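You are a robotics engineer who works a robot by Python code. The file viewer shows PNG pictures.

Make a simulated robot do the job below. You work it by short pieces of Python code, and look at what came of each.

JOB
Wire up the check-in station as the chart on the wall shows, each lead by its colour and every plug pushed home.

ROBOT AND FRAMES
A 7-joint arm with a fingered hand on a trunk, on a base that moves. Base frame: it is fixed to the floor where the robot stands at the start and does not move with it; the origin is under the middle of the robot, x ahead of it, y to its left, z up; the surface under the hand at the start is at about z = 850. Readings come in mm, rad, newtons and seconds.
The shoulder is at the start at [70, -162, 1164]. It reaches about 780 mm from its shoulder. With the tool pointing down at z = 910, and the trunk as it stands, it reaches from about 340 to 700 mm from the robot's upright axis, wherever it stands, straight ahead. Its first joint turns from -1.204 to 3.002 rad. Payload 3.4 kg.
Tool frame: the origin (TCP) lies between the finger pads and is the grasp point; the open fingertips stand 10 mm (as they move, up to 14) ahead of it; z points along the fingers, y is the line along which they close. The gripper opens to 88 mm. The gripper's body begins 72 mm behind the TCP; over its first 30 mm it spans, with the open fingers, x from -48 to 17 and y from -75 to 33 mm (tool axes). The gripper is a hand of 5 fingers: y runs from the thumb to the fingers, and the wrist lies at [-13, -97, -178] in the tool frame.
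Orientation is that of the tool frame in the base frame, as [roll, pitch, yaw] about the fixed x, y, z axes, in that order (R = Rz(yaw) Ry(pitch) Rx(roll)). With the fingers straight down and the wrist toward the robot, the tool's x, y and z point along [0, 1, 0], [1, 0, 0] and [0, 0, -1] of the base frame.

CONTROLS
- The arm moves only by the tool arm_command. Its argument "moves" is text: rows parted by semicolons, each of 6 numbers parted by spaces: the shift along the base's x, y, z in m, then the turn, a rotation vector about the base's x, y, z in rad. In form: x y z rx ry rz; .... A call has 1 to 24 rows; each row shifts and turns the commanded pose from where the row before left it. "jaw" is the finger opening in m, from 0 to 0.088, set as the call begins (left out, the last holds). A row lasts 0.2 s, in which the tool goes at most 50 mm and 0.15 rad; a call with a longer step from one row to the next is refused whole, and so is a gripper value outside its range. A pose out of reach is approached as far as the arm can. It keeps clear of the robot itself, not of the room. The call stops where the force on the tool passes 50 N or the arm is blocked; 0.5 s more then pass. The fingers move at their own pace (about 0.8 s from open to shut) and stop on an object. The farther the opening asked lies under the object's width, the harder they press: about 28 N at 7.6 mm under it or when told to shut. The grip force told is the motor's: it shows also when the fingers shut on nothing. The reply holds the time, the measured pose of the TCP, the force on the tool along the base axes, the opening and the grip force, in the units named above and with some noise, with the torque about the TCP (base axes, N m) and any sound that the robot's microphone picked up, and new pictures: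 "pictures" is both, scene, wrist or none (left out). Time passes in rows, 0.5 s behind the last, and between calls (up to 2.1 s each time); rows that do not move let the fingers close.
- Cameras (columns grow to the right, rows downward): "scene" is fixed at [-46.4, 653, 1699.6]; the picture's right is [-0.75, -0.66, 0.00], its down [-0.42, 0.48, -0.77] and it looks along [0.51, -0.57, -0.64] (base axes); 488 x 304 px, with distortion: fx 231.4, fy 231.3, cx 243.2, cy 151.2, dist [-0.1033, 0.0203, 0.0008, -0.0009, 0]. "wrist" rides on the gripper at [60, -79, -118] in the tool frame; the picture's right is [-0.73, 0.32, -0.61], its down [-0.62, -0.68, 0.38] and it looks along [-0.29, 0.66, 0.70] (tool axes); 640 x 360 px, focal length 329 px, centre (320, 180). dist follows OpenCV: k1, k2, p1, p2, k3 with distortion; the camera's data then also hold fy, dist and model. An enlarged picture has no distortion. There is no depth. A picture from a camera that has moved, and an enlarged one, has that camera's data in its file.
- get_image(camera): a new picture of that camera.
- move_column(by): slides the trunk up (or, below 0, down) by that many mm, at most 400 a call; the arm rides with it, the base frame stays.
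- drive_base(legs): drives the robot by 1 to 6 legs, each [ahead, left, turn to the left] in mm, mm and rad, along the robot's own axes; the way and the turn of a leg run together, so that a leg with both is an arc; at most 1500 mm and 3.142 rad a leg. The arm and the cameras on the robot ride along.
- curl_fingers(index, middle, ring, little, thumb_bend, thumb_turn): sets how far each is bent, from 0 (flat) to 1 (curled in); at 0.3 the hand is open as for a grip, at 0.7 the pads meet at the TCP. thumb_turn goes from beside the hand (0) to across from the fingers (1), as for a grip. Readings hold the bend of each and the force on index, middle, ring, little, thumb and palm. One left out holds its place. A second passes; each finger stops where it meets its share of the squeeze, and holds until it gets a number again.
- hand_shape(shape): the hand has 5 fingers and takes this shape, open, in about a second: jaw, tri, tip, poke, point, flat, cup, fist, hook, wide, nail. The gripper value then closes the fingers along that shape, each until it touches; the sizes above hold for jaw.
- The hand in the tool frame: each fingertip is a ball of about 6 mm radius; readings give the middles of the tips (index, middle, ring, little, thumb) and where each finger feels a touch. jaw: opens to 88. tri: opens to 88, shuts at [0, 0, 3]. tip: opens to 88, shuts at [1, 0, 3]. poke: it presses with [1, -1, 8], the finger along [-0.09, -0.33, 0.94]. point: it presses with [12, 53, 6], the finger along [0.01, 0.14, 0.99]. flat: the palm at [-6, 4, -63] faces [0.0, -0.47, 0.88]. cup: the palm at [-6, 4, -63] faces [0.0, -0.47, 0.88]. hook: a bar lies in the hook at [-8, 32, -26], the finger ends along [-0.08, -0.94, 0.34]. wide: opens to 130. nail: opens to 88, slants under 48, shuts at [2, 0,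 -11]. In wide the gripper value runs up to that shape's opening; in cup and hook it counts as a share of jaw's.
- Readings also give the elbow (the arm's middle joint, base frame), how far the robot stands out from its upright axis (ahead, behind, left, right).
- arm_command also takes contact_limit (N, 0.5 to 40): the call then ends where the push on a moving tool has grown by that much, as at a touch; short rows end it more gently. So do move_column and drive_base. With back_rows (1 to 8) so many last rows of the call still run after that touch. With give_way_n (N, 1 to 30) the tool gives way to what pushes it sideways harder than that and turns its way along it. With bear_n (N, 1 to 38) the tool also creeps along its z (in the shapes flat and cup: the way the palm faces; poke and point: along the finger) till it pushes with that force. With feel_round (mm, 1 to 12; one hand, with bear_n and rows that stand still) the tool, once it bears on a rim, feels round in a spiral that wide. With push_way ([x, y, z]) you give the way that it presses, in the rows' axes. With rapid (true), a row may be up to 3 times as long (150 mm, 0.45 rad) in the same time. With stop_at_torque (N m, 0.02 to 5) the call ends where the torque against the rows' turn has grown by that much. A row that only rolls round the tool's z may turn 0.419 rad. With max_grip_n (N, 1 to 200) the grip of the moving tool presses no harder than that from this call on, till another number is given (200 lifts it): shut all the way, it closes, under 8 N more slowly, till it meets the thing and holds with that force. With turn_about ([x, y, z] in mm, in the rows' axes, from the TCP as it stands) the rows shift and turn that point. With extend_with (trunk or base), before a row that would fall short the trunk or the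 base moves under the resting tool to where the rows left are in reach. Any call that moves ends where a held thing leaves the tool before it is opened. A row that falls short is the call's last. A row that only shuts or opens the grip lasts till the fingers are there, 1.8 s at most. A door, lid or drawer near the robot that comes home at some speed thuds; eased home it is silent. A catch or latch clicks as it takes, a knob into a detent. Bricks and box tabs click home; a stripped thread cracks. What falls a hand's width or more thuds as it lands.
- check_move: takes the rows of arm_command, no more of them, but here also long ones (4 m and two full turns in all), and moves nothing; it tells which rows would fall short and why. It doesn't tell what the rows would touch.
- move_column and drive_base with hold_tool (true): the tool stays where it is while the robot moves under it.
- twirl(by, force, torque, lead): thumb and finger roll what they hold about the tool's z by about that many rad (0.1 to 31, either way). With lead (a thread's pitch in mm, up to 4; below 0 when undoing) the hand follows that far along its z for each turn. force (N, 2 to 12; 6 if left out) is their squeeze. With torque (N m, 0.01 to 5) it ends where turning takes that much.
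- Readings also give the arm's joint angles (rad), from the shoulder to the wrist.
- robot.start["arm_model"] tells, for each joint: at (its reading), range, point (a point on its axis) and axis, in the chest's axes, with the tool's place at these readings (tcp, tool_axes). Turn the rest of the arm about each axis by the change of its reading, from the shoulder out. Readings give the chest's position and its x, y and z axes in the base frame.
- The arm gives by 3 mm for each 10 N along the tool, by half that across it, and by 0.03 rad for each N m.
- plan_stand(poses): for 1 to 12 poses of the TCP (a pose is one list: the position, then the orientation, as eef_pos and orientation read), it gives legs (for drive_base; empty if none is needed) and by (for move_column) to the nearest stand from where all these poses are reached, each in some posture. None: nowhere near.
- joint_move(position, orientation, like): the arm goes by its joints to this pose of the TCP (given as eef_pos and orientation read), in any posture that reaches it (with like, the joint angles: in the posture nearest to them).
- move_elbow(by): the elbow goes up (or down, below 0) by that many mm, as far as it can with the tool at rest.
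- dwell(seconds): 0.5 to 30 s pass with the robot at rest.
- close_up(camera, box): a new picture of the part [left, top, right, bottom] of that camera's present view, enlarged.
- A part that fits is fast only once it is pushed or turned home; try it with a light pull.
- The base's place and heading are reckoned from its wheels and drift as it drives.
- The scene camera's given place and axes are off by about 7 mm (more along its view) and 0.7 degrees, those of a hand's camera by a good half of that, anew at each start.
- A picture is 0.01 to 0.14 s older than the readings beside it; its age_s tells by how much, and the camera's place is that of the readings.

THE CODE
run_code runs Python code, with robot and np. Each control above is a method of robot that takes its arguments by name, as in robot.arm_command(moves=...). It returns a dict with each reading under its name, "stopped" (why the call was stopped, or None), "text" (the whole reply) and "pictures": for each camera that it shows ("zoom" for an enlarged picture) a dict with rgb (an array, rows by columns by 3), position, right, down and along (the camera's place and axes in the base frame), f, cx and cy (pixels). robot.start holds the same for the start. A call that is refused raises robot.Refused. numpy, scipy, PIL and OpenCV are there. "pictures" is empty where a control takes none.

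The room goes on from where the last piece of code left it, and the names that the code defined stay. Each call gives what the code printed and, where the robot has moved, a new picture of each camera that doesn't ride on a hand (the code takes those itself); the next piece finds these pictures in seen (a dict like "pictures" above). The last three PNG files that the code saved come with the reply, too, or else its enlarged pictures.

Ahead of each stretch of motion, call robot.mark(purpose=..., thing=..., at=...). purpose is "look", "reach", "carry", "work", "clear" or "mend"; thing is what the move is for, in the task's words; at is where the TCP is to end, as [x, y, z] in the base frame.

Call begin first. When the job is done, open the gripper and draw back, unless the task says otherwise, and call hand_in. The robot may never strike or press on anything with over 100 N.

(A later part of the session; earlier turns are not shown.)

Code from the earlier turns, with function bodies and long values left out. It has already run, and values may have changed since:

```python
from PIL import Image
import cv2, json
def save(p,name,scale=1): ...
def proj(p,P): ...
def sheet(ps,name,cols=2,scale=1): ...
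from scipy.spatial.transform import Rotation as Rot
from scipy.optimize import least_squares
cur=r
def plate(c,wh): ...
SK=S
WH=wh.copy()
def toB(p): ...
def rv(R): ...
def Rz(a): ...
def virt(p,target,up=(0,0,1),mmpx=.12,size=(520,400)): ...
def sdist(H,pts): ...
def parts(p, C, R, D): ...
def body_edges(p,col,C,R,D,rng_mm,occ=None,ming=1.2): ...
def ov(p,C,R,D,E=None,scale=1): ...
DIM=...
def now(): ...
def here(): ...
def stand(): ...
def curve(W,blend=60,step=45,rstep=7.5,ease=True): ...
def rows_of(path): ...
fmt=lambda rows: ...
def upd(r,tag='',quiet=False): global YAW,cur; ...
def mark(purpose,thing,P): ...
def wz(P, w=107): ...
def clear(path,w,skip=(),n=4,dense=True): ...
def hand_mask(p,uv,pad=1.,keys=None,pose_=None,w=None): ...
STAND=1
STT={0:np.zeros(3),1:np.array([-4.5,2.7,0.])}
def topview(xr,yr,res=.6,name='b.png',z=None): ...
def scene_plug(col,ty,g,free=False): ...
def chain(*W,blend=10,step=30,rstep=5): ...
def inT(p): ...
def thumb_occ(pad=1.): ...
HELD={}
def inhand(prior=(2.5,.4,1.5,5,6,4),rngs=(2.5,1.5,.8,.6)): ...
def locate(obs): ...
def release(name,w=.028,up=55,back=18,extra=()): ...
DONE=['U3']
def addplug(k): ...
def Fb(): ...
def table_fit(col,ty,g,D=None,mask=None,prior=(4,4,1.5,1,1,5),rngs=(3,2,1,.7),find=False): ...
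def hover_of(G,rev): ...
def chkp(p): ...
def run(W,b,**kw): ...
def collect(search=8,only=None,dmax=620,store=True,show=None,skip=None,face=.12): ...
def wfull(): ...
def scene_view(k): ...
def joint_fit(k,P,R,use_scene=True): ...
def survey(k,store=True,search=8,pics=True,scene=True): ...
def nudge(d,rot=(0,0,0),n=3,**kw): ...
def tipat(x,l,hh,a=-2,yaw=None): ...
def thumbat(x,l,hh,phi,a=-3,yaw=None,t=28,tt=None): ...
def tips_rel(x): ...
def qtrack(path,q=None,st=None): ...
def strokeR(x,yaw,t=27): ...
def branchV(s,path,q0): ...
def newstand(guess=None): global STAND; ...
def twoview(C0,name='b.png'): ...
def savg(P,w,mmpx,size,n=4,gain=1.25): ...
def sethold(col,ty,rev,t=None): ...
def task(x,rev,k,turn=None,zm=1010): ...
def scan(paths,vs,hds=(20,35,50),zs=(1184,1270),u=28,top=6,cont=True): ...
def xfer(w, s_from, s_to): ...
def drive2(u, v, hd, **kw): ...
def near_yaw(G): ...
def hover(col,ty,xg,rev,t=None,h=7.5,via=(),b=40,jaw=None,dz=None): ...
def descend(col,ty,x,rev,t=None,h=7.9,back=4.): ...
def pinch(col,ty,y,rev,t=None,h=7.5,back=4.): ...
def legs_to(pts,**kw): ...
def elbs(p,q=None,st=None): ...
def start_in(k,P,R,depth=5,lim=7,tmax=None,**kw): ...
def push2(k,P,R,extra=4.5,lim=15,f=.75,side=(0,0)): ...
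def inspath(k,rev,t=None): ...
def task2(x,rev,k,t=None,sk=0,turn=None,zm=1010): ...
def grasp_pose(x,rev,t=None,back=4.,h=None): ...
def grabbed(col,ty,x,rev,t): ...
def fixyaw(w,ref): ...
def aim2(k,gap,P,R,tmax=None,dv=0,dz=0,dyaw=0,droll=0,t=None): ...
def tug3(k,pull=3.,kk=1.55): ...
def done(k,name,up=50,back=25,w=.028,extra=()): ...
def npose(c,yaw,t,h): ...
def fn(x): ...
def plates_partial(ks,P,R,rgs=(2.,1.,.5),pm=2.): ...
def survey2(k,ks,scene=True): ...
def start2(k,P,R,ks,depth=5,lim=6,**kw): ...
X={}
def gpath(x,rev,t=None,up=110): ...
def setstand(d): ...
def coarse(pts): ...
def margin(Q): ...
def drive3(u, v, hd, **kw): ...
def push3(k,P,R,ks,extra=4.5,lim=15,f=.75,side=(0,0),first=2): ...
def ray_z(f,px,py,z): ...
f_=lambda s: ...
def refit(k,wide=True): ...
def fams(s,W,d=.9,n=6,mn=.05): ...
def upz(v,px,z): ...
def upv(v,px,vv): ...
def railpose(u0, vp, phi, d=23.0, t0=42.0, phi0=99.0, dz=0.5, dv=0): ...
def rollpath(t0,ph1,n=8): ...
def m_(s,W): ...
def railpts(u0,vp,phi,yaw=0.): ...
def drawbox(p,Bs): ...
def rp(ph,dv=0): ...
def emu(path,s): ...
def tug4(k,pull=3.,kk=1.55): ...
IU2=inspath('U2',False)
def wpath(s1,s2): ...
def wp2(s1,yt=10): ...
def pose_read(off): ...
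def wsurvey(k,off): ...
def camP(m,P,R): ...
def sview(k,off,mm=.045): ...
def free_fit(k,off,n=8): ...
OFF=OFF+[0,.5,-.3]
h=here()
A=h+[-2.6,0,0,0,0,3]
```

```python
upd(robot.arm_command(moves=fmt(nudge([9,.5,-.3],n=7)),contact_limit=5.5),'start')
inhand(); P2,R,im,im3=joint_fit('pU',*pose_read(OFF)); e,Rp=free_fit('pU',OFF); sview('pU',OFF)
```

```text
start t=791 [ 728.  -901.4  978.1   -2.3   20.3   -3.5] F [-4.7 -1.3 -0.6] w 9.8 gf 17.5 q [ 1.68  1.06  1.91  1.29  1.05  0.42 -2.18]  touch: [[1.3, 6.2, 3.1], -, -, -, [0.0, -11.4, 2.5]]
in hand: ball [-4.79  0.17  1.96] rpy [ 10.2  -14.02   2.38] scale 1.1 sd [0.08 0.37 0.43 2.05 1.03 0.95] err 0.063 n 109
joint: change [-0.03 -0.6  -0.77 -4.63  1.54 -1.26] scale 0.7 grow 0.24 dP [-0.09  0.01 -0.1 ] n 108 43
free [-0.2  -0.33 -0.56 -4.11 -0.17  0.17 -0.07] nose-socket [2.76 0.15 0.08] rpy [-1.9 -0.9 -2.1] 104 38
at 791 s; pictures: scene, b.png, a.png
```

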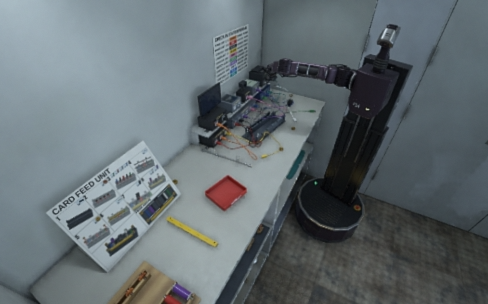

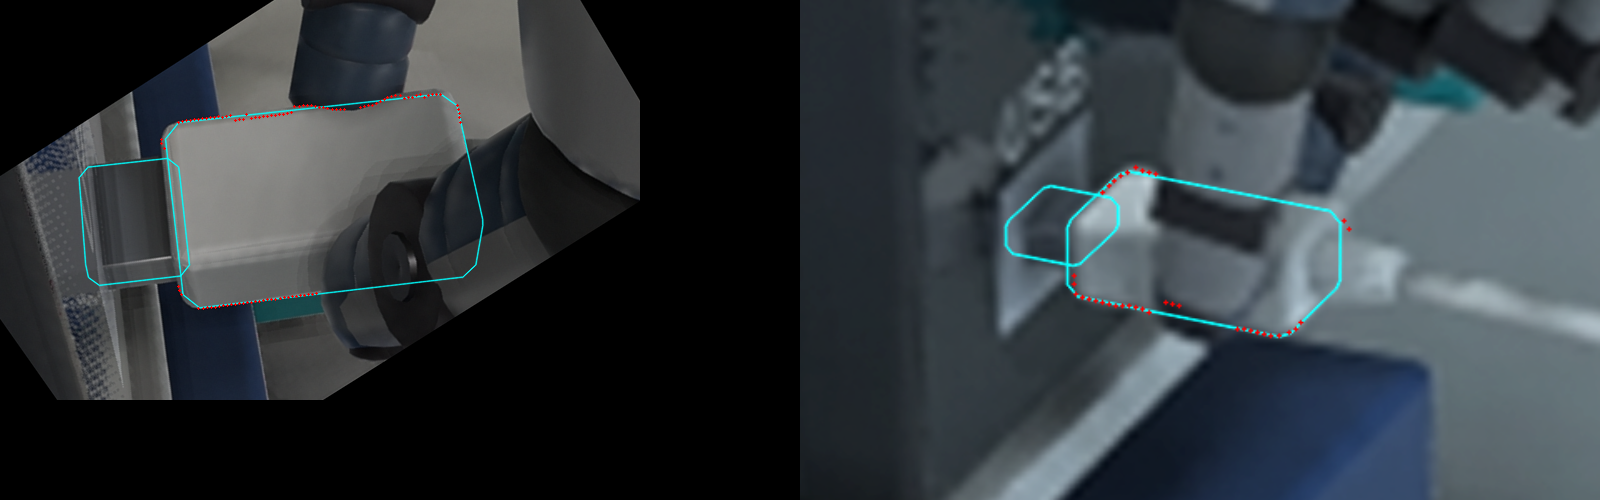

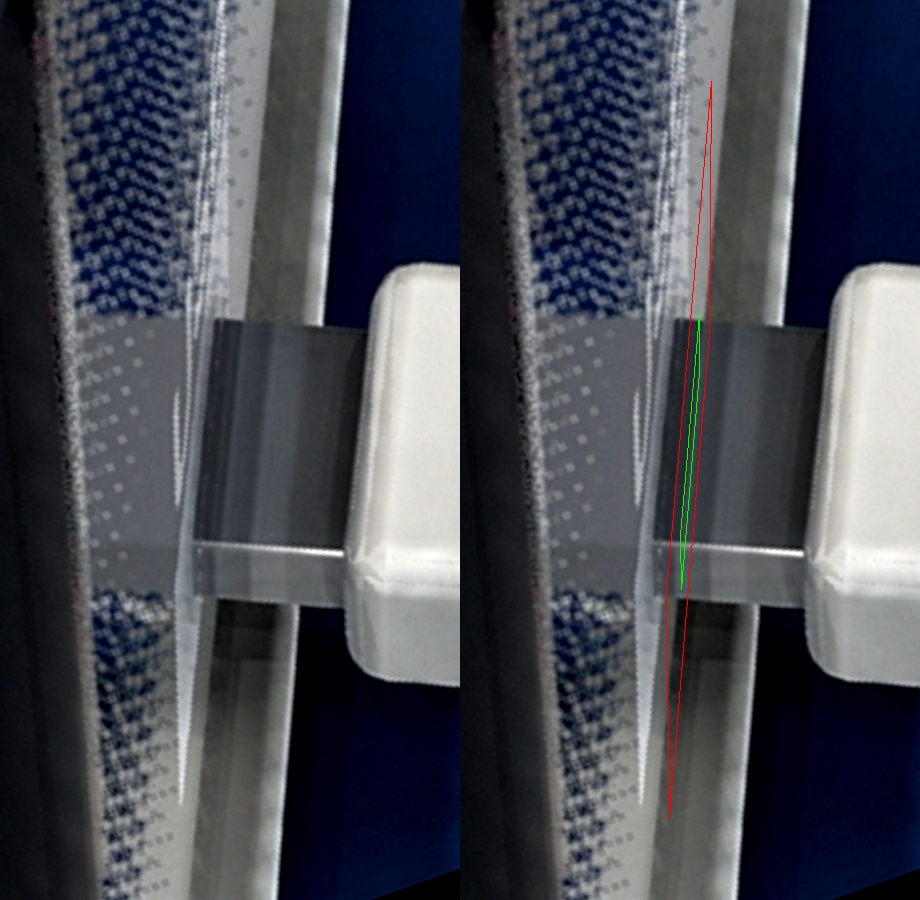

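```python
rows=nudge([2,-0.1,.3],n=2)+nudge([5,0.8,0],n=4)+nudge([6,.3,0],n=4)
upd(robot.arm_command(moves=fmt(rows),contact_limit=11),'push'); sview('pU',OFF); sheet([savg(SK['pU']-[14,0,0],20,.11,(640,400),4,1.2),wz(SK['pU']-[10,0,0],150)],'b.png',2)
```

```text
push t=794 [ 736.8 -902.   979.4   -2.5   20.1   -3.6] F [-12.2  -1.9  -1.2] w 10.0 gf 17.8 q [ 1.61  1.08  1.93  1.22  1.02  0.47 -2.11]  touch: [[0.5, 8.1, 2.8], -, -, -, [-1.0, -9.6, 1.9]] | heard: snap
at 794 s; pictures: scene, a.png, b.png
```

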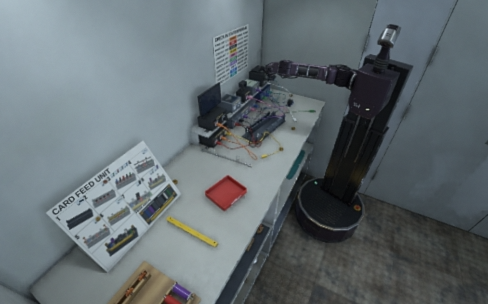

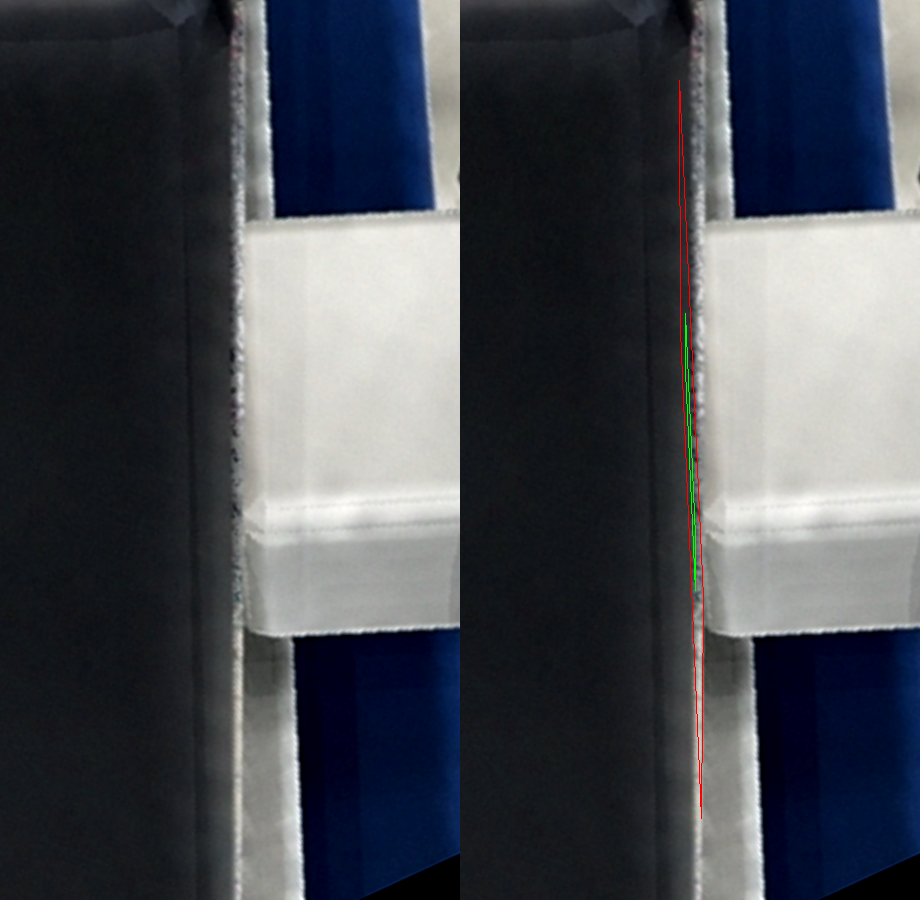

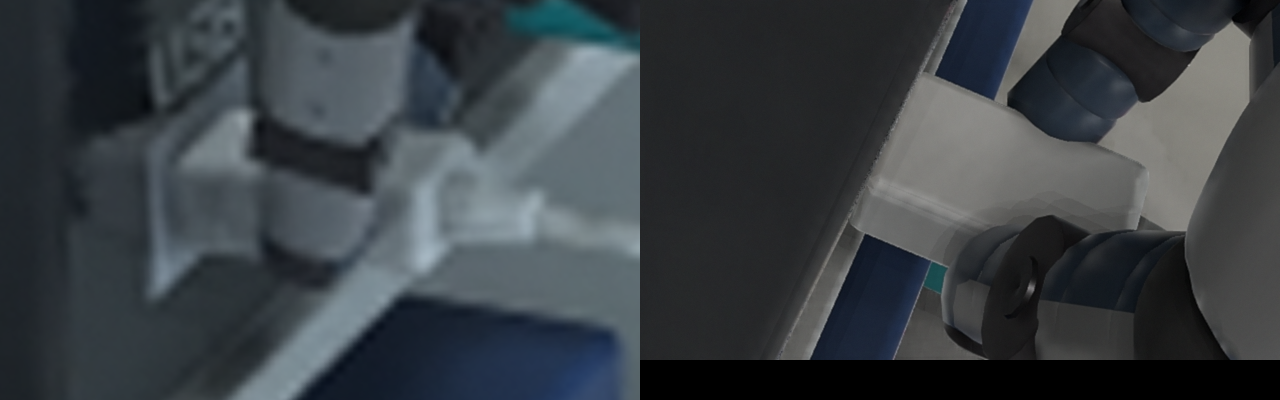

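```python
F=tug4('pU',3.0)
topview((280,800),(-1080,-380),res=.55,name='b.png')
x,ims,e,n=scene_plug('white','U',[420,-672,128]); print(x,e,n); X['w2']=np.array(x[:3])
```

```text
pull t=794 [ 732.9 -899.8  977.2   -2.    20.4   -3.5] F [-0.9 -2.  -0.8] w 10.3 gf 17.7 q [ 1.66  1.06  1.92  1.27  1.04  0.43 -2.16]  touch: [[1.3, 6.9, 2.4], -, -, -, [0.9, -10.6, 2.5]]
pull t=795 [ 732.5 -900.4  977.3   -2.    20.4   -3.5] F [ 0.3 -1.3 -0.7] w 10.3 gf 18.2 q [ 1.68  1.06  1.92  1.28  1.04  0.42 -2.17]  touch: [[1.6, 7.0, 3.2], -, -, -, [3.0, -10.2, 2.1]]
pull 0.3 N
[ 429.48 -702.36  126.1 ] 0.058936422829999224 20
at 795 s; pictures: scene, a.png, b.png
```

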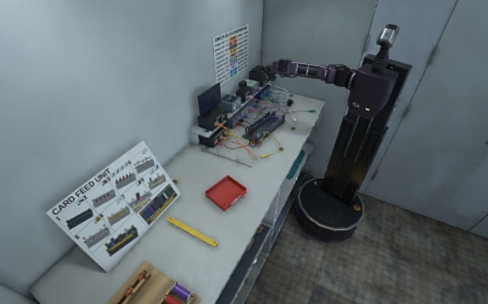

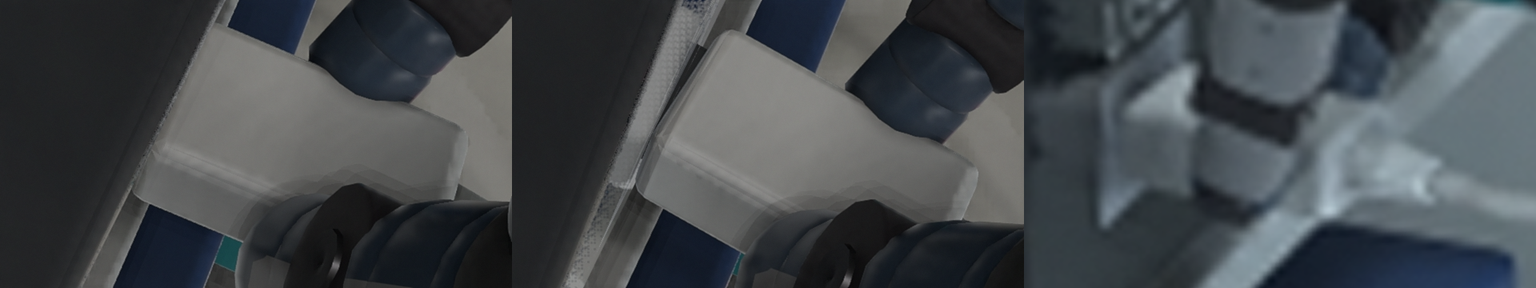

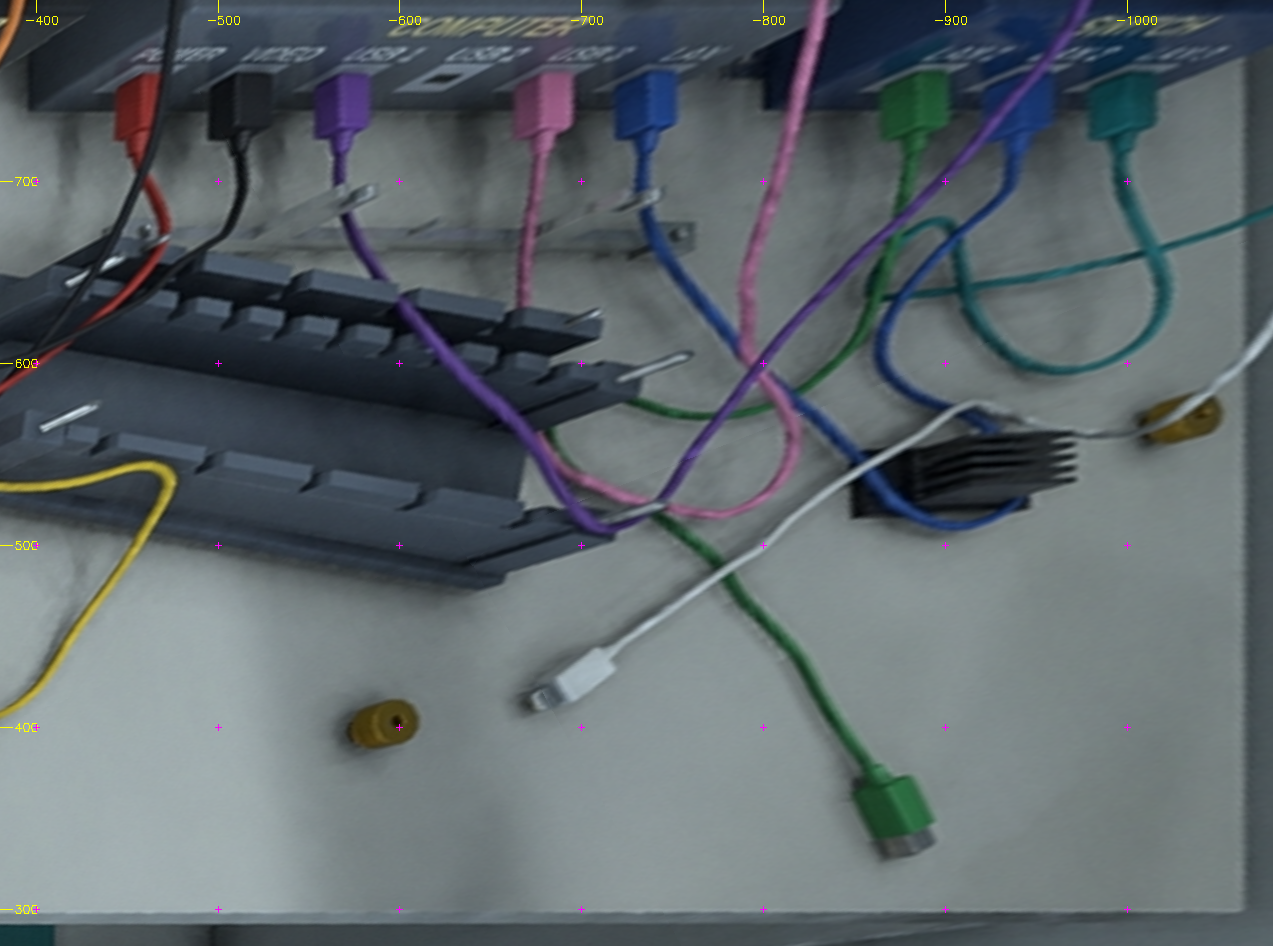

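```python
upd(robot.arm_command(moves=fmt(nudge([-2.2,-1.3,.4],n=2)+[np.zeros(6)]*2)),'pull'); print(Fb())
sheet([savg(SK['pU']-[14,0,0],20,.11,(640,400),4,1.2),wz(SK['pU']-[10,0,0],130)],'b.png',2)
```

```text
pull t=796 [ 730.1 -899.1  977.2   -2.    20.4   -3.5] F [ 4.3  0.6 -1.3] w 9.8 gf 18.4 q [ 1.69  1.06  1.91  1.3   1.05  0.4  -2.18]  mean force: [4.68, 1.01, -1.38] | touch: [[-0.2, 7.4, 3.3], -, -, -, [2.9, -10.6, 2.2]]
[ 4.32  0.62 -1.3 ]
at 796 s; pictures: scene, b.png
```

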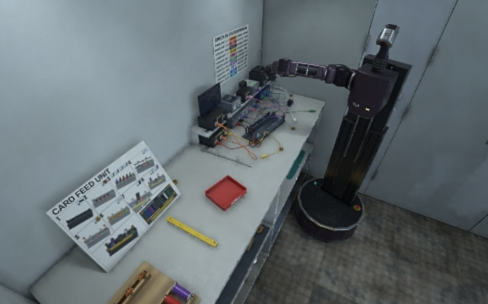

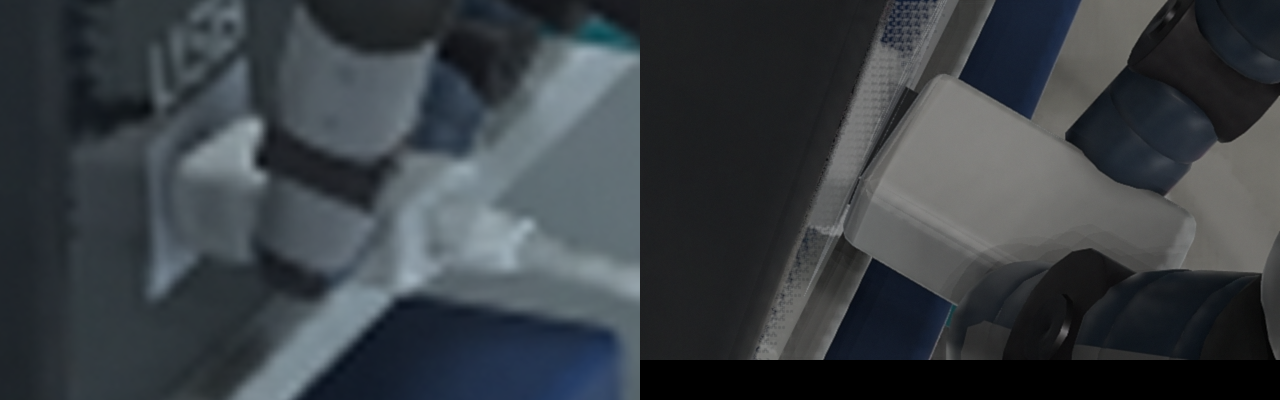

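```python
upd(robot.arm_command(moves=fmt(nudge([4,-1.0,.8],n=2)+nudge([10,.6,0],n=5)),contact_limit=19),'press'); a=wz(SK['pU']-[10,0,0],130); F=Fb()
upd(robot.arm_command(moves=fmt(nudge([min(0,(F[0]+4)/1.6),0,0],n=2))),'ease')
sheet([a,wz(SK['pU']-[10,0,0],130),savg(SK['pU']-[14,0,0],20,.11,(640,360),4,1.2)],'b.png',3,.8)
```

```text
press t=797 [ 736.  -903.8  981.2   -2.4   20.1   -3.7] F [-12.1   0.6   0.1] w 9.4 gf 18.3 q [ 1.63  1.08  1.92  1.22  1.02  0.47 -2.11]  touch: [[-0.3, 7.2, 2.9], -, -, -, [-2.1, -10.3, 2.2]]
ease t=798 [ 734.9 -901.4  979.9   -2.4   20.2   -3.7] F [-6.1 -0.5  0.6] w 9.6 gf 17.8 q [ 1.65  1.07  1.92  1.24  1.02  0.45 -2.13]  touch: [[0.7, 7.2, 3.1], -, -, -, [-1.1, -10.4, 2.4]]
at 798 s; pictures: scene, b.png
```

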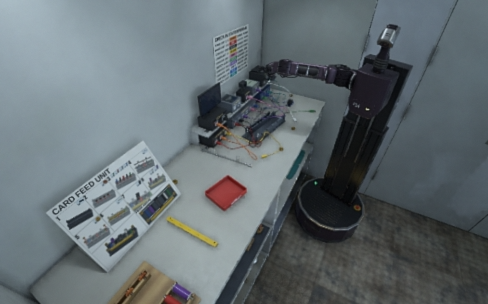

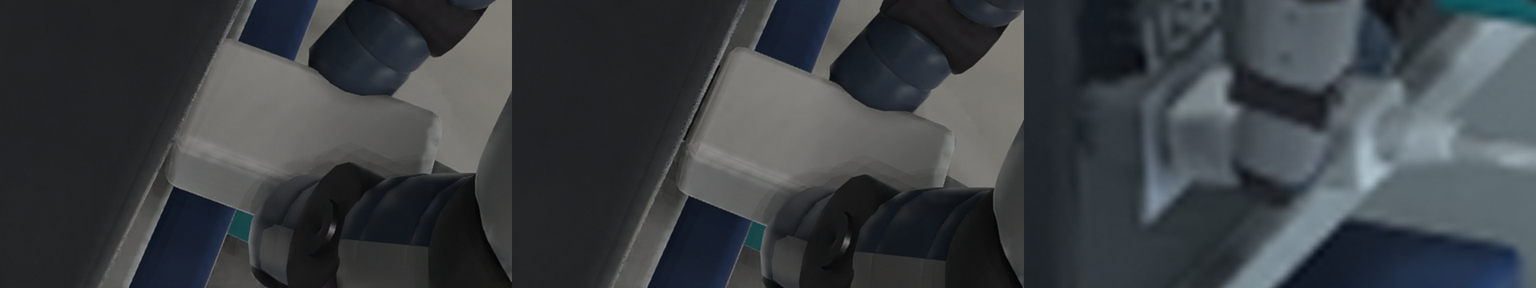

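```python
release('white plug',.03,45,38); DONE.append('pU'); addplug('pU')
x,ims,e,n=scene_plug('white','U',[424,-692,126]); print(x,e,n); X['w2']=np.array(x[:3])
sheet([savg(SK['pU']-[15,0,0],20,.09,(520,380),4),cv2.resize(wz(SK['pU']-[15,0,0],130)['rgb'],(640,360))]+(list(ims) if isinstance(ims,list) else [ims]),'b.png',3)
h=here(); G=near_yaw(grasp_pose(X['w2'],False,30,h=7.4)); G[3]=X['w2'][2]; Hv=hover_of(G,False); print(clear([G,Hv],30,n=3))
Wa=[np.r_[600,-840,1060,35,25,0],np.r_[490,-750,1010,100,28,0],Hv]
Wb=[G+[2,-2,60,0,0,0],np.r_[480,-690,1060,90,30,0],np.r_[590,-590,1060,25,30,0],IU2[0]+[-25,14,60,3,0,0],*IU2]
pa=curve([h]+Wa,50,45,7.8); print(len(pa),chkp(np.vstack([pa,G]))[:200]); print(chkp(np.vstack([h]+Wa+[G]+Wb))[:200])
print('grasp'); fams(stand(),[Hv,G],n=4); print('all'); fams(stand(),[Hv,G]+Wb,n=4)
```

```text
release t=802 [ 699.1 -901.4 1021.9   -2.4   20.2   -3.7] F [ 0.5 -0.3  0.4] w 29.4 gf 0.0 q [ 1.96  0.98  1.69  1.5   1.14  0.37 -2.41]  
[ 425.84 -688.79  125.18] 0.15388751966016267 29
[(15.6, 'curl', 'table'), (31.9, 'index', 'frame'), (33.2, 'itip', 'frame')]
20 every row is in reach
would fall short: row 7, 8, 9 (row 7: joint 4 at its end (1 is at the shoulder); short by 142.0 mm and 1.1 rad; another posture of the arm reaches the last pose; with extend_with the robot looks for a
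grasp
    [-1.   0.   1.3  2.   1.6 -1.2 -0.3] m 0.19 elb [ 163. -892. 1047.]
    [-1.   0.   1.3  2.  -1.5  1.2  2.8] m 0.18 elb [ 163. -892. 1047.]
    [ 0.4  1.9 -2.4  2.  -1.6 -1.2 -2.6] m 0.17 elb [ 469. -774. 1292.]
    [ 0.3  1.8 -2.3  2.   1.5  1.2  0.6] m 0.17 elb [ 476. -762. 1286.]
all
   none
at 802 s; pictures: scene, b.png
```

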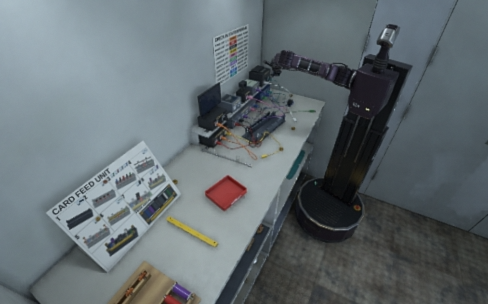

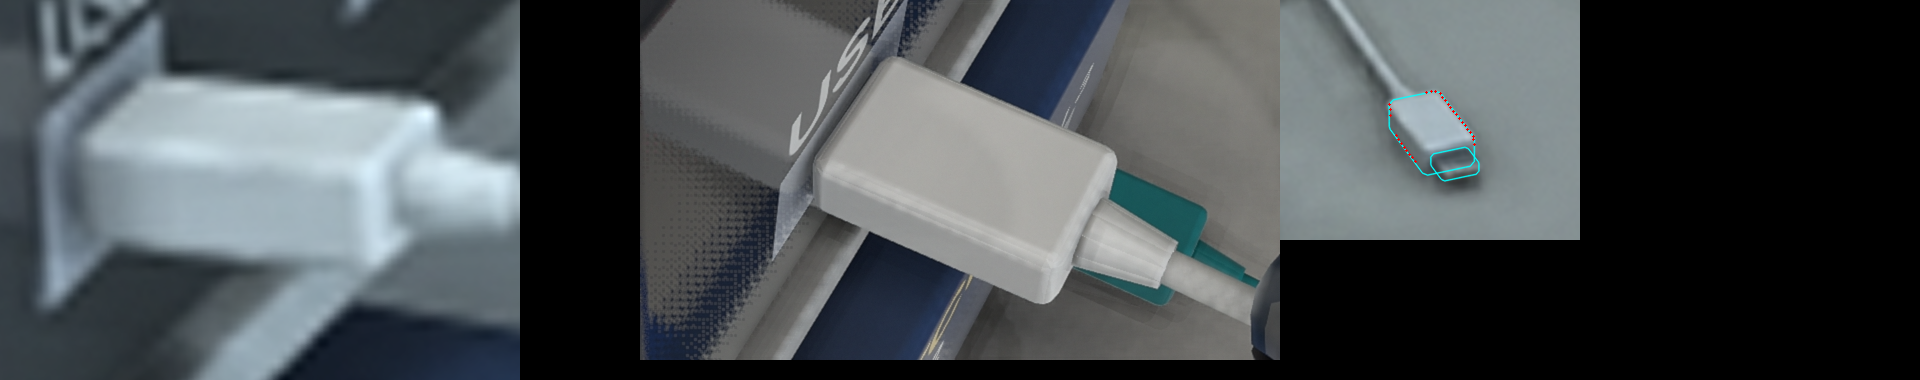

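```python
Wb=[G+[8,-6,60,0,0,0],np.r_[530,-715,1020,100,30,0],np.r_[610,-620,1050,40,30,0],IU2[0]+[-20,14,60,5,0,0],*IU2]; TB2=[Hv,G]+Wb
st=stand(); print(np.round(st),np.round(cur['joint angles'],1))
for s in [(st[0],st[1],st[2],z) for z in (1229,1300,1370)]+[(-50,-640,60,1229),(-50,-640,60,1300),(18,-620,50,1229),(18,-620,50,1300),(18,-560,50,1300),(-50,-560,50,1229)]:
    print(np.round(s)); fams(s,TB2,n=3)
```

```text
[  22. -666.   74. 1230.] [ 2.   1.   1.7  1.5  1.1  0.4 -2.4]
[  22. -666.   74. 1229.]
[  22. -666.   74. 1300.]
[  22. -666.   74. 1370.]
[ -50 -640   60 1229]
    [ 2.3  1.2  2.   1.8 -1.6 -1.2 -2.3] m 0.16 elb [ 419. -738. 1281.]
[ -50 -640   60 1300]
   none
[  18 -620   50 1229]
    [ 2.2  1.1  2.2  2.  -1.5 -1.2 -2.6] m 0.13 elb [ 476. -762. 1286.]
    [2.2 1.1 2.2 2.  1.6 1.2 0.6] m 0.05 elb [ 470. -776. 1292.]
[  18 -620   50 1300]
[  18 -560   50 1300]
    [ 2.4  1.4  2.1  1.7 -1.8 -1.  -2.5] m 0.09 elb [ 436. -792. 1300.]
[ -50 -560   50 1229]
    [ 2.4  1.2  2.1  1.6 -1.8 -1.2 -2.2] m 0.20 elb [ 390. -746. 1283.]
at 802 s; pictures: none, as the robot has not moved
```

```python
def wb(z=1000,t=20,um=540,ym=100):
    return [G+[8,-6,50,0,0,0],np.r_[um,-720,z,ym,t,0],np.r_[630,-620,z+10,45,t,0],IU2[0]+[-15,14,50,8,0,0],*IU2]
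S_=[(22,-666,74,1229),(22,-666,74,1300),(-50,-640,60,1229),(-50,-640,45,1229),(-50,-560,50,1229),(-50,-560,35,1229),(18,-620,50,1229),(18,-560,35,1229),(-50,-600,45,1160)]
for s in S_:
    print(s,'G',m_(s,[Hv,G,G+[8,-6,50,0,0,0]]),'I',m_(s,IU2),[m_(s,[Hv,G]+wb(*a)) for a in ((1000,20,540,100),(1000,10,560,110),(1000,30,560,120),(980,20,520,80),(1020,5,540,100))])
```

```text
(22, -666, 74, 1229) G 0.20 I 0.61 ['-0.13', '-0.11', '-0.14', '-0.14', '-0.12']
(22, -666, 74, 1300) G 0.27 I 0.60 ['-0.15', '-0.15', '-0.15', '-0.15', '-0.15']
(-50, -640, 60, 1229) G 0.61 I 0.51 ['0.24', '0.24', '0.18', '0.24', '0.24']
(-50, -640, 45, 1229) G 0.58 I   -  ['  - ', '  - ', '  - ', '  - ', '  - ']
(-50, -560, 50, 1229) G 0.64 I 0.53 ['0.26', '0.26', '0.17', '0.25', '0.26']
(-50, -560, 35, 1229) G 0.73 I   -  ['  - ', '  - ', '  - ', '  - ', '  - ']
(18, -620, 50, 1229) G 0.40 I 0.31 ['0.19', '0.23', '0.23', '0.12', '0.19']
(18, -560, 35, 1229) G 0.50 I 0.18 ['0.08', '0.05', '0.08', '0.08', '0.05']
(-50, -600, 45, 1160) G 0.50 I 0.39 ['0.26', '0.26', '0.25', '0.26', '0.26']
at 802 s; pictures: none, as the robot has not moved
```

```python
x,ims,e,n=scene_plug('green','L',[353,-864,-151]); print(x,e,n); X['G1']=np.array(x[:3]); x,ims2,e,n=scene_plug('yellow','P',X['y1']); print(x,e,n); X['y1']=np.array(x[:3])
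sheet([savg(np.r_[353,-864,858],16,.08,(700,480),6,1.1),savg(np.r_[454,-250,858],16,.08,(700,480),3,1.1)],'b.png',2)
Ggr,Ggn=gpath(X['G1'],True,up=60),gpath(X['G1'],False,up=60); Gyr,Gyn=gpath(X['y1'],True,up=60),gpath(X['y1'],False,up=60)
ILr,ILn,IPr,IPn=inspath('nL',True),inspath('nL',False),inspath('nP',True),inspath('nP',False)
print('clear green',clear(Ggr,30,n=1),clear(Ggn,30,n=2),'yellow',clear(Gyr,26,n=2),clear(Gyn,26,n=2)); print('nL',clear(ILr,12,n=3),clear(ILn,12,n=3)); print('nP',clear(IPr,8,n=3),clear(IPn,8,n=3))
print('green rev,nrm | nL rev,nrm | yel rev,nrm | nP rev,nrm | white')
for s in [(-50,-560,50,1229),(-50,-500,50,1229),(-50,-560,62,1229),(-30,-480,45,1229),(-50,-420,50,1229),(-50,-420,65,1229),(-50,-350,50,1229),(0,-350,50,1229)]:
    print(s,' | '.join(m_(s,a)+' '+m_(s,b) for a,b in ((Ggr,Ggn),(ILr,ILn),(Gyr,Gyn),(IPr,IPn))),'|',m_(s,[Hv,G]+wb()))
```

```text
[ 354.93 -862.52 -151.77] 0.058686015076456835 57
[ 453.67 -249.6    52.43] 0.05492062874078805 50
clear green [(26.9, 'curl', 'table')] [(15.6, 'curl', 'table'), (44.0, 'palm', 'table')] yellow [(26.9, 'curl', 'table'), (55.2, 'cam', 'table')] [(15.6, 'curl', 'table'), (36.4, 'curl', 'nut1')]
nL [(0.4, 'curl', 'upper'), (7.2, 'itip', 'upper'), (7.2, 'ttip', 'upper')] [(7.2, 'itip', 'upper'), (7.2, 'ttip', 'upper'), (8.6, 'index', 'upper')]
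nP [(0.4, 'curl', 'upper'), (7.2, 'itip', 'upper'), (7.3, 'ttip', 'upper')] [(7.2, 'itip', 'upper'), (7.3, 'ttip', 'upper'), (8.6, 'index', 'upper')]
green rev,nrm | nL rev,nrm | yel rev,nrm | nP rev,nrm | white
(-50, -560, 50, 1229) 0.44 -0.02 | 0.84 0.39 | 0.90 0.05 | 0.83   -  | 0.26
(-50, -500, 50, 1229) 0.55 -0.23 | 0.78 0.51 | 0.81 -0.01 | 0.84 0.42 | 0.11
(-50, -560, 62, 1229) 0.48 -0.10 | 0.86 0.55 | 0.83 -0.01 | 0.88 0.35 | -0.01
(-30, -480, 45, 1229) 0.51 -0.17 | 0.81 0.41 | 0.73 -0.01 | 0.85 0.37 | 0.17
(-50, -420, 50, 1229) 0.60   -  | 0.58 0.61 | 0.69 -0.10 | 0.75 0.55 | 0.08
(-50, -420, 65, 1229) 0.60   -  | 0.49 0.73 | 0.62 0.10 | 0.70 0.69 | 0.07
(-50, -350, 50, 1229) 0.71   -  |   -  0.71 | 0.65 0.00 | 0.56 0.63 |   - 
(0, -350, 50, 1229) 0.63   -  | 0.67 0.62 | 0.44 -0.10 | 0.77 0.54 | -0.04
at 802 s; pictures: b.png
```

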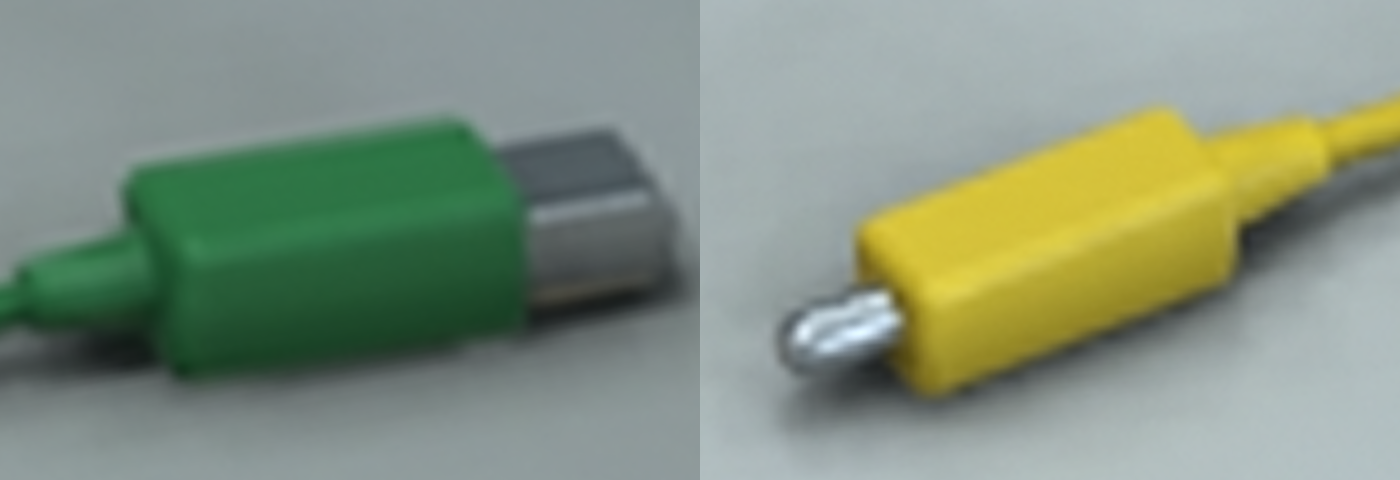

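```python
sC=(-48,-565,50,1229); st=stand(); h=here()
pre=xfer(Hv+[25,-5,125,-15,-6,0],sC,st); print(pre)
W=[np.r_[640,-800,1050,35,20,0],pre]; p=curve([h]+W,50,45,7.8); Q,E=elbs(p); print(len(p),chkp(p)[:100],Q[-1].round(2),margin(Q),clear(p[1:],30,n=2))
rest=np.array([xfer(w,sC,st) for w in [Hv,G]+wb()+[IU2[-1]+[6,0,0,0,0,0]]])
print(chkp(np.vstack([h]+W+[rest]))[:250])
Q2=qtrack(chain(pre,*rest),Q[-1]); print(Q2[::len(Q2)//6].round(1),margin(Q2))
```

```text
[ 557.23 -596.95 1022.65  134.15   24.      0.  ]
21 every row is in reach [ 2.92  0.82  1.67  1.97 -1.75 -0.92 -2.06] [0.   1.13 0.85 0.37 1.11 0.49 0.01] [(42.9, 'itip', 'plugpU'), (45.5, 'ttip', 'plugpU')]
every row is in reach
[[ 2.9  0.8  1.7  2.  -1.8 -0.9 -2.1]
 [ 2.9  1.3  1.8  1.7 -1.9 -0.9 -2.2]
 [ 2.9  0.9  1.8  1.8 -1.6 -0.7 -2. ]
 [ 2.6  0.8  2.2  1.9 -0.7 -0.5 -2.2]
 [ 2.2  0.4  2.4  1.8  0.  -0.2 -2. ]
 [ 1.8  0.1  2.2  1.5  0.5  0.2 -1.5]] [0.05 0.46 0.18 0.54 0.91 0.47 0.76]
at 802 s; pictures: scene
```

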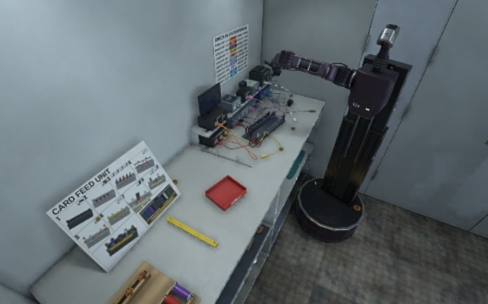

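```python
mark('reach','white plug',G); run(W,50,tag='swing',jaw=.031); print(cur['elbow'])
drive3(*sC[:3]); print(here())
obs=collect(search=14); print([o[1] for o in obs]); save(wfull(),'a.png')
print(chkp(np.vstack([here(),Hv,G]+wb()))[:200])
```

```text
swing t=806 [ 557.1 -596.  1026.   134.4   24.     0.3] F [ 0.8 -0.2 -0.2] w 29.4 gf 0.1 q [ 2.6   0.76  1.71  2.   -1.61 -1.18 -2.09]  
[563.0, -516.2, 1399.1]
drive t=808 [ 468.3 -722.2 1026.1  109.9   24.     0.3] F [-0.  -0.5 -0.1] w 29.4 gf 0.1 q [ 2.6   0.76  1.71  2.   -1.61 -1.18 -2.09]  
stand [ -43.  -565.5   49.4 1227.9] aim (-48, -565, 50)
[ 468.3  -722.2  1026.1   109.85   24.01    0.29]
plates ['U2']
['U2']
every row is in reach
at 808 s; pictures: scene, a.png
```

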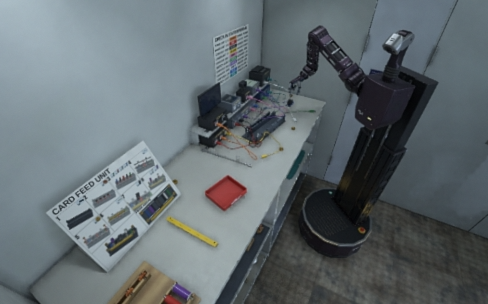

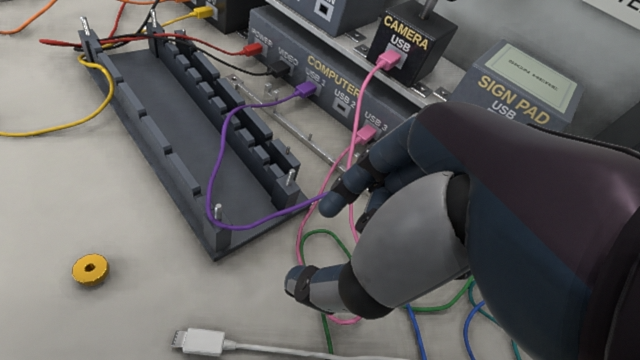

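```python
P,R=locate(obs); d=P-now()[0]; setstand(STT[STAND]+[d[0],d[1],0]); obs=collect(search=6); P,R=locate(obs)
WV1=toB(wfull())
x,im=table_fit('white','U',X['w2'],prior=(6,6,.5,1,1,5),rngs=(6,4,2,1,.7)); X['w2']=x[:3]
G=near_yaw(grasp_pose(X['w2'],False,30,h=7.4)); Hv=hover_of(G,False); run([Hv],30,tag='hover')
x,im=table_fit('white','U',X['w2'],prior=(4,4,.5,1,1,5)); x=x[:3]; sheet([im,wfull()],'b.png',2)
```

```text
hand by picture - by reading [-0.45  0.31 -1.97] [-0.   -0.08  0.2 ] rms 0.5
plates ['U2']
hand by picture - by reading [-0.26  0.11 -1.92] [-0.02 -0.1   0.17] rms 0.5
plug [ 426.71 -688.42  126.14] z 0.1 tilt [ 0.49 -0.06] err 0.013 n 191
hover t=810 [ 445.2 -712.3  896.3  126.1   30.     0. ] F [0.  0.1 0.2] w 29.4 gf 0.0 q [ 2.46  1.19  2.03  1.69 -1.82 -1.09 -2.22]  
plug [ 426.34 -688.15  125.97] z -0.5 tilt [-0.11  0.57] err 0.015 n 153
at 810 s; pictures: scene, b.png
```

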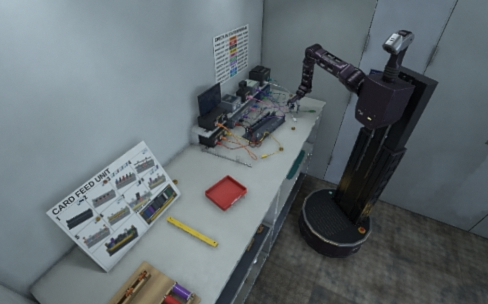

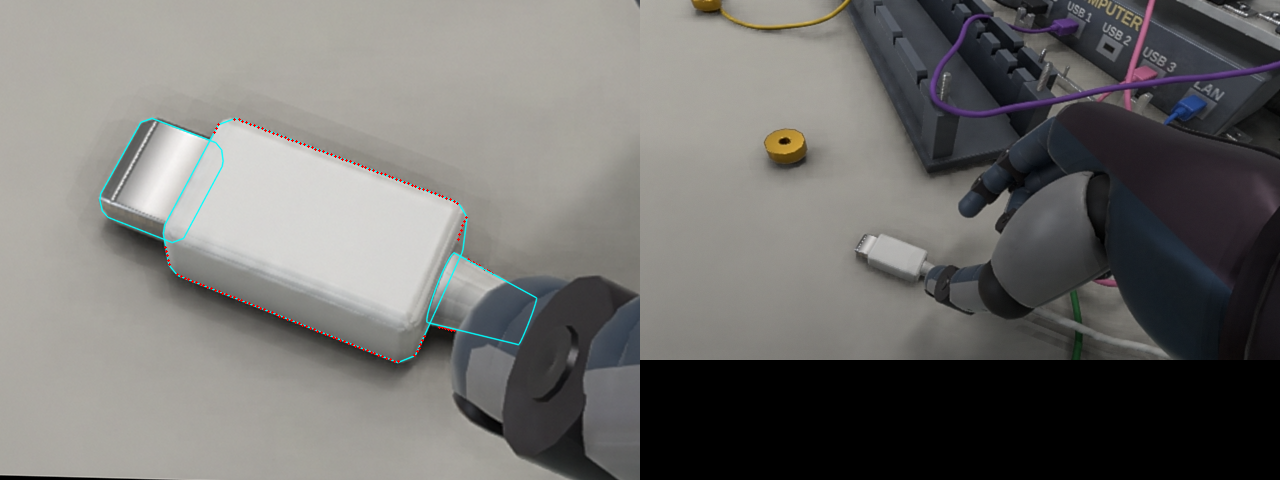

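```python
y,G=descend('white','U',x,False,t=29,h=7.9,back=4.5); cv2.imwrite('a.png',cv2.imread('b.png'))
assert np.abs(np.array(y[:2])-x[:2]).max()<2.5
pinch('white','U',y,False,t=29,h=6.6,back=4.5)
```

```text
down t=811 [ 430.  -692.6  862.5  125.9   29.3    0.1] F [1.2 0.2 1.1] w 29.4 gf 0.0 q [ 2.46  1.28  2.13  1.73 -1.78 -0.95 -2.34]  
plug [ 427.21 -687.29  125.84] z 0.5 tilt [0.03 0.36] err 0.017 n 113
index [ -3.3 -20.1   8. ] thumb [-5.1 22.2  9.6]
grip t=813 [ 431.  -694.8  860.6  125.9   29.2    0.1] F [0.7 0.5 1.8] w 11.1 gf 8.5 q [ 2.46  1.29  2.14  1.71 -1.79 -0.95 -2.33]  mean force: [0.27, 0.23, 2.29] | touch: [[0.7, 7.4, 3.7], -, -, -, [0.2, -10.6, 3.1]]
in hand: ball [-4.71 -0.63  0.28] rpy [-0.44  2.67 -2.08] scale -0.6 sd [0.09 0.34 0.58 2.5  1.57 0.97] err 0.021 n 110
in hand: ball [-4.87 -0.06  1.3 ] rpy [-0.52  2.97 -2.3 ] scale 0.2 sd [0.11 0.34 0.59 2.4  1.61 1.01] err 0.017 n 106
[0.4, 9.3, 3.3] [2.1, -14.7, 1.1]
at 813 s; pictures: scene, a.png, b.png
```

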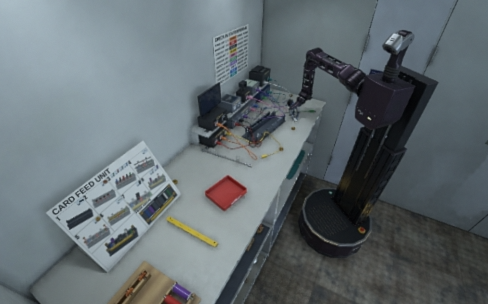

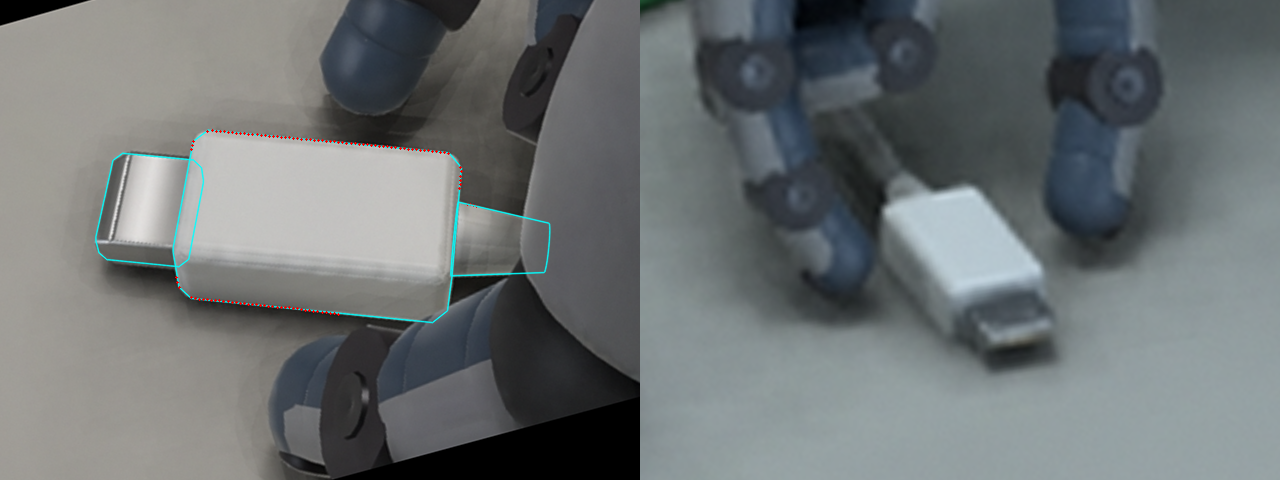

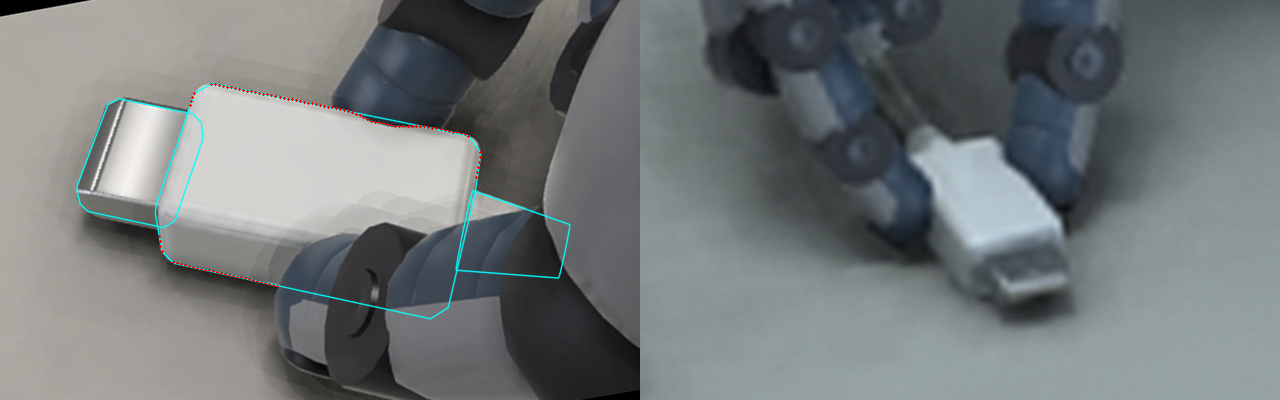

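```python
h=here(); E=IU2[0]+[0,6,4,2,0,0]
W=[h+[8,-6,50,0,0,0],np.r_[535,-715,1000,100,22,0],np.r_[622,-610,1012,45,22,0],E+[-16,14,50,8,-2,0],E]
p=curve([h]+W,45,45,7.8); print(len(p),chkp(np.vstack([p,IU2[1:]]))[:200],clear(p[3:],11,n=3))
mark('carry','white plug to computer USB 2',IU2[2]); run(W,45,tag='carry')
inhand(prior=(2.5,.4,1.5,5,12,12),rngs=(4,2.5,1.5,.8,.6)); P,R=survey('U2'); cv2.imwrite('a.png',cv2.imread('b.png')); sheet([savg(np.r_[620,-700,910],80,.5,(800,560),1),wfull()],'b.png',2)
```

```text
21 every row is in reach [(34.7, 'curl', 'pinF'), (36.5, 'curl', 'frame'), (38.8, 'ttip', 'plugU1')]
carry t=818 [ 684.6 -582.8  916.5    2.    29.5   -0.4] F [-0.3  0.2  0. ] w 12.3 gf 8.4 q [ 1.55  0.12  2.18  1.22  0.36  0.46 -1.05]  touch: [[1.1, 6.6, 2.6], -, -, -, [1.4, -9.7, 1.4]]
in hand: ball [-4.63  0.52  1.7 ] rpy [-0.12 -6.24  2.52] scale -0.0 sd [0.11 0.34 0.59 4.69 1.71 1.06] err 0.041 n 96
in hand: ball [-4.36  0.2   1.08] rpy [ 0.3  -5.72  5.  ] scale -0.5 sd [0.07 0.34 0.58 4.76 1.45 0.89] err 0.034 n 99
plates ['U2']
hand by picture - by reading [-1.32 -0.67 -1.12] [0.1  0.04 0.49] rms 1.2
nose - socket [-25.64  10.91  39.8 ] plug rpy [ 0.13 -6.17  7.47]
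tips [0.5, 9.9, 2.6] [2.1, -14.3, 2.2]
at 818 s; pictures: scene, a.png, b.png
```

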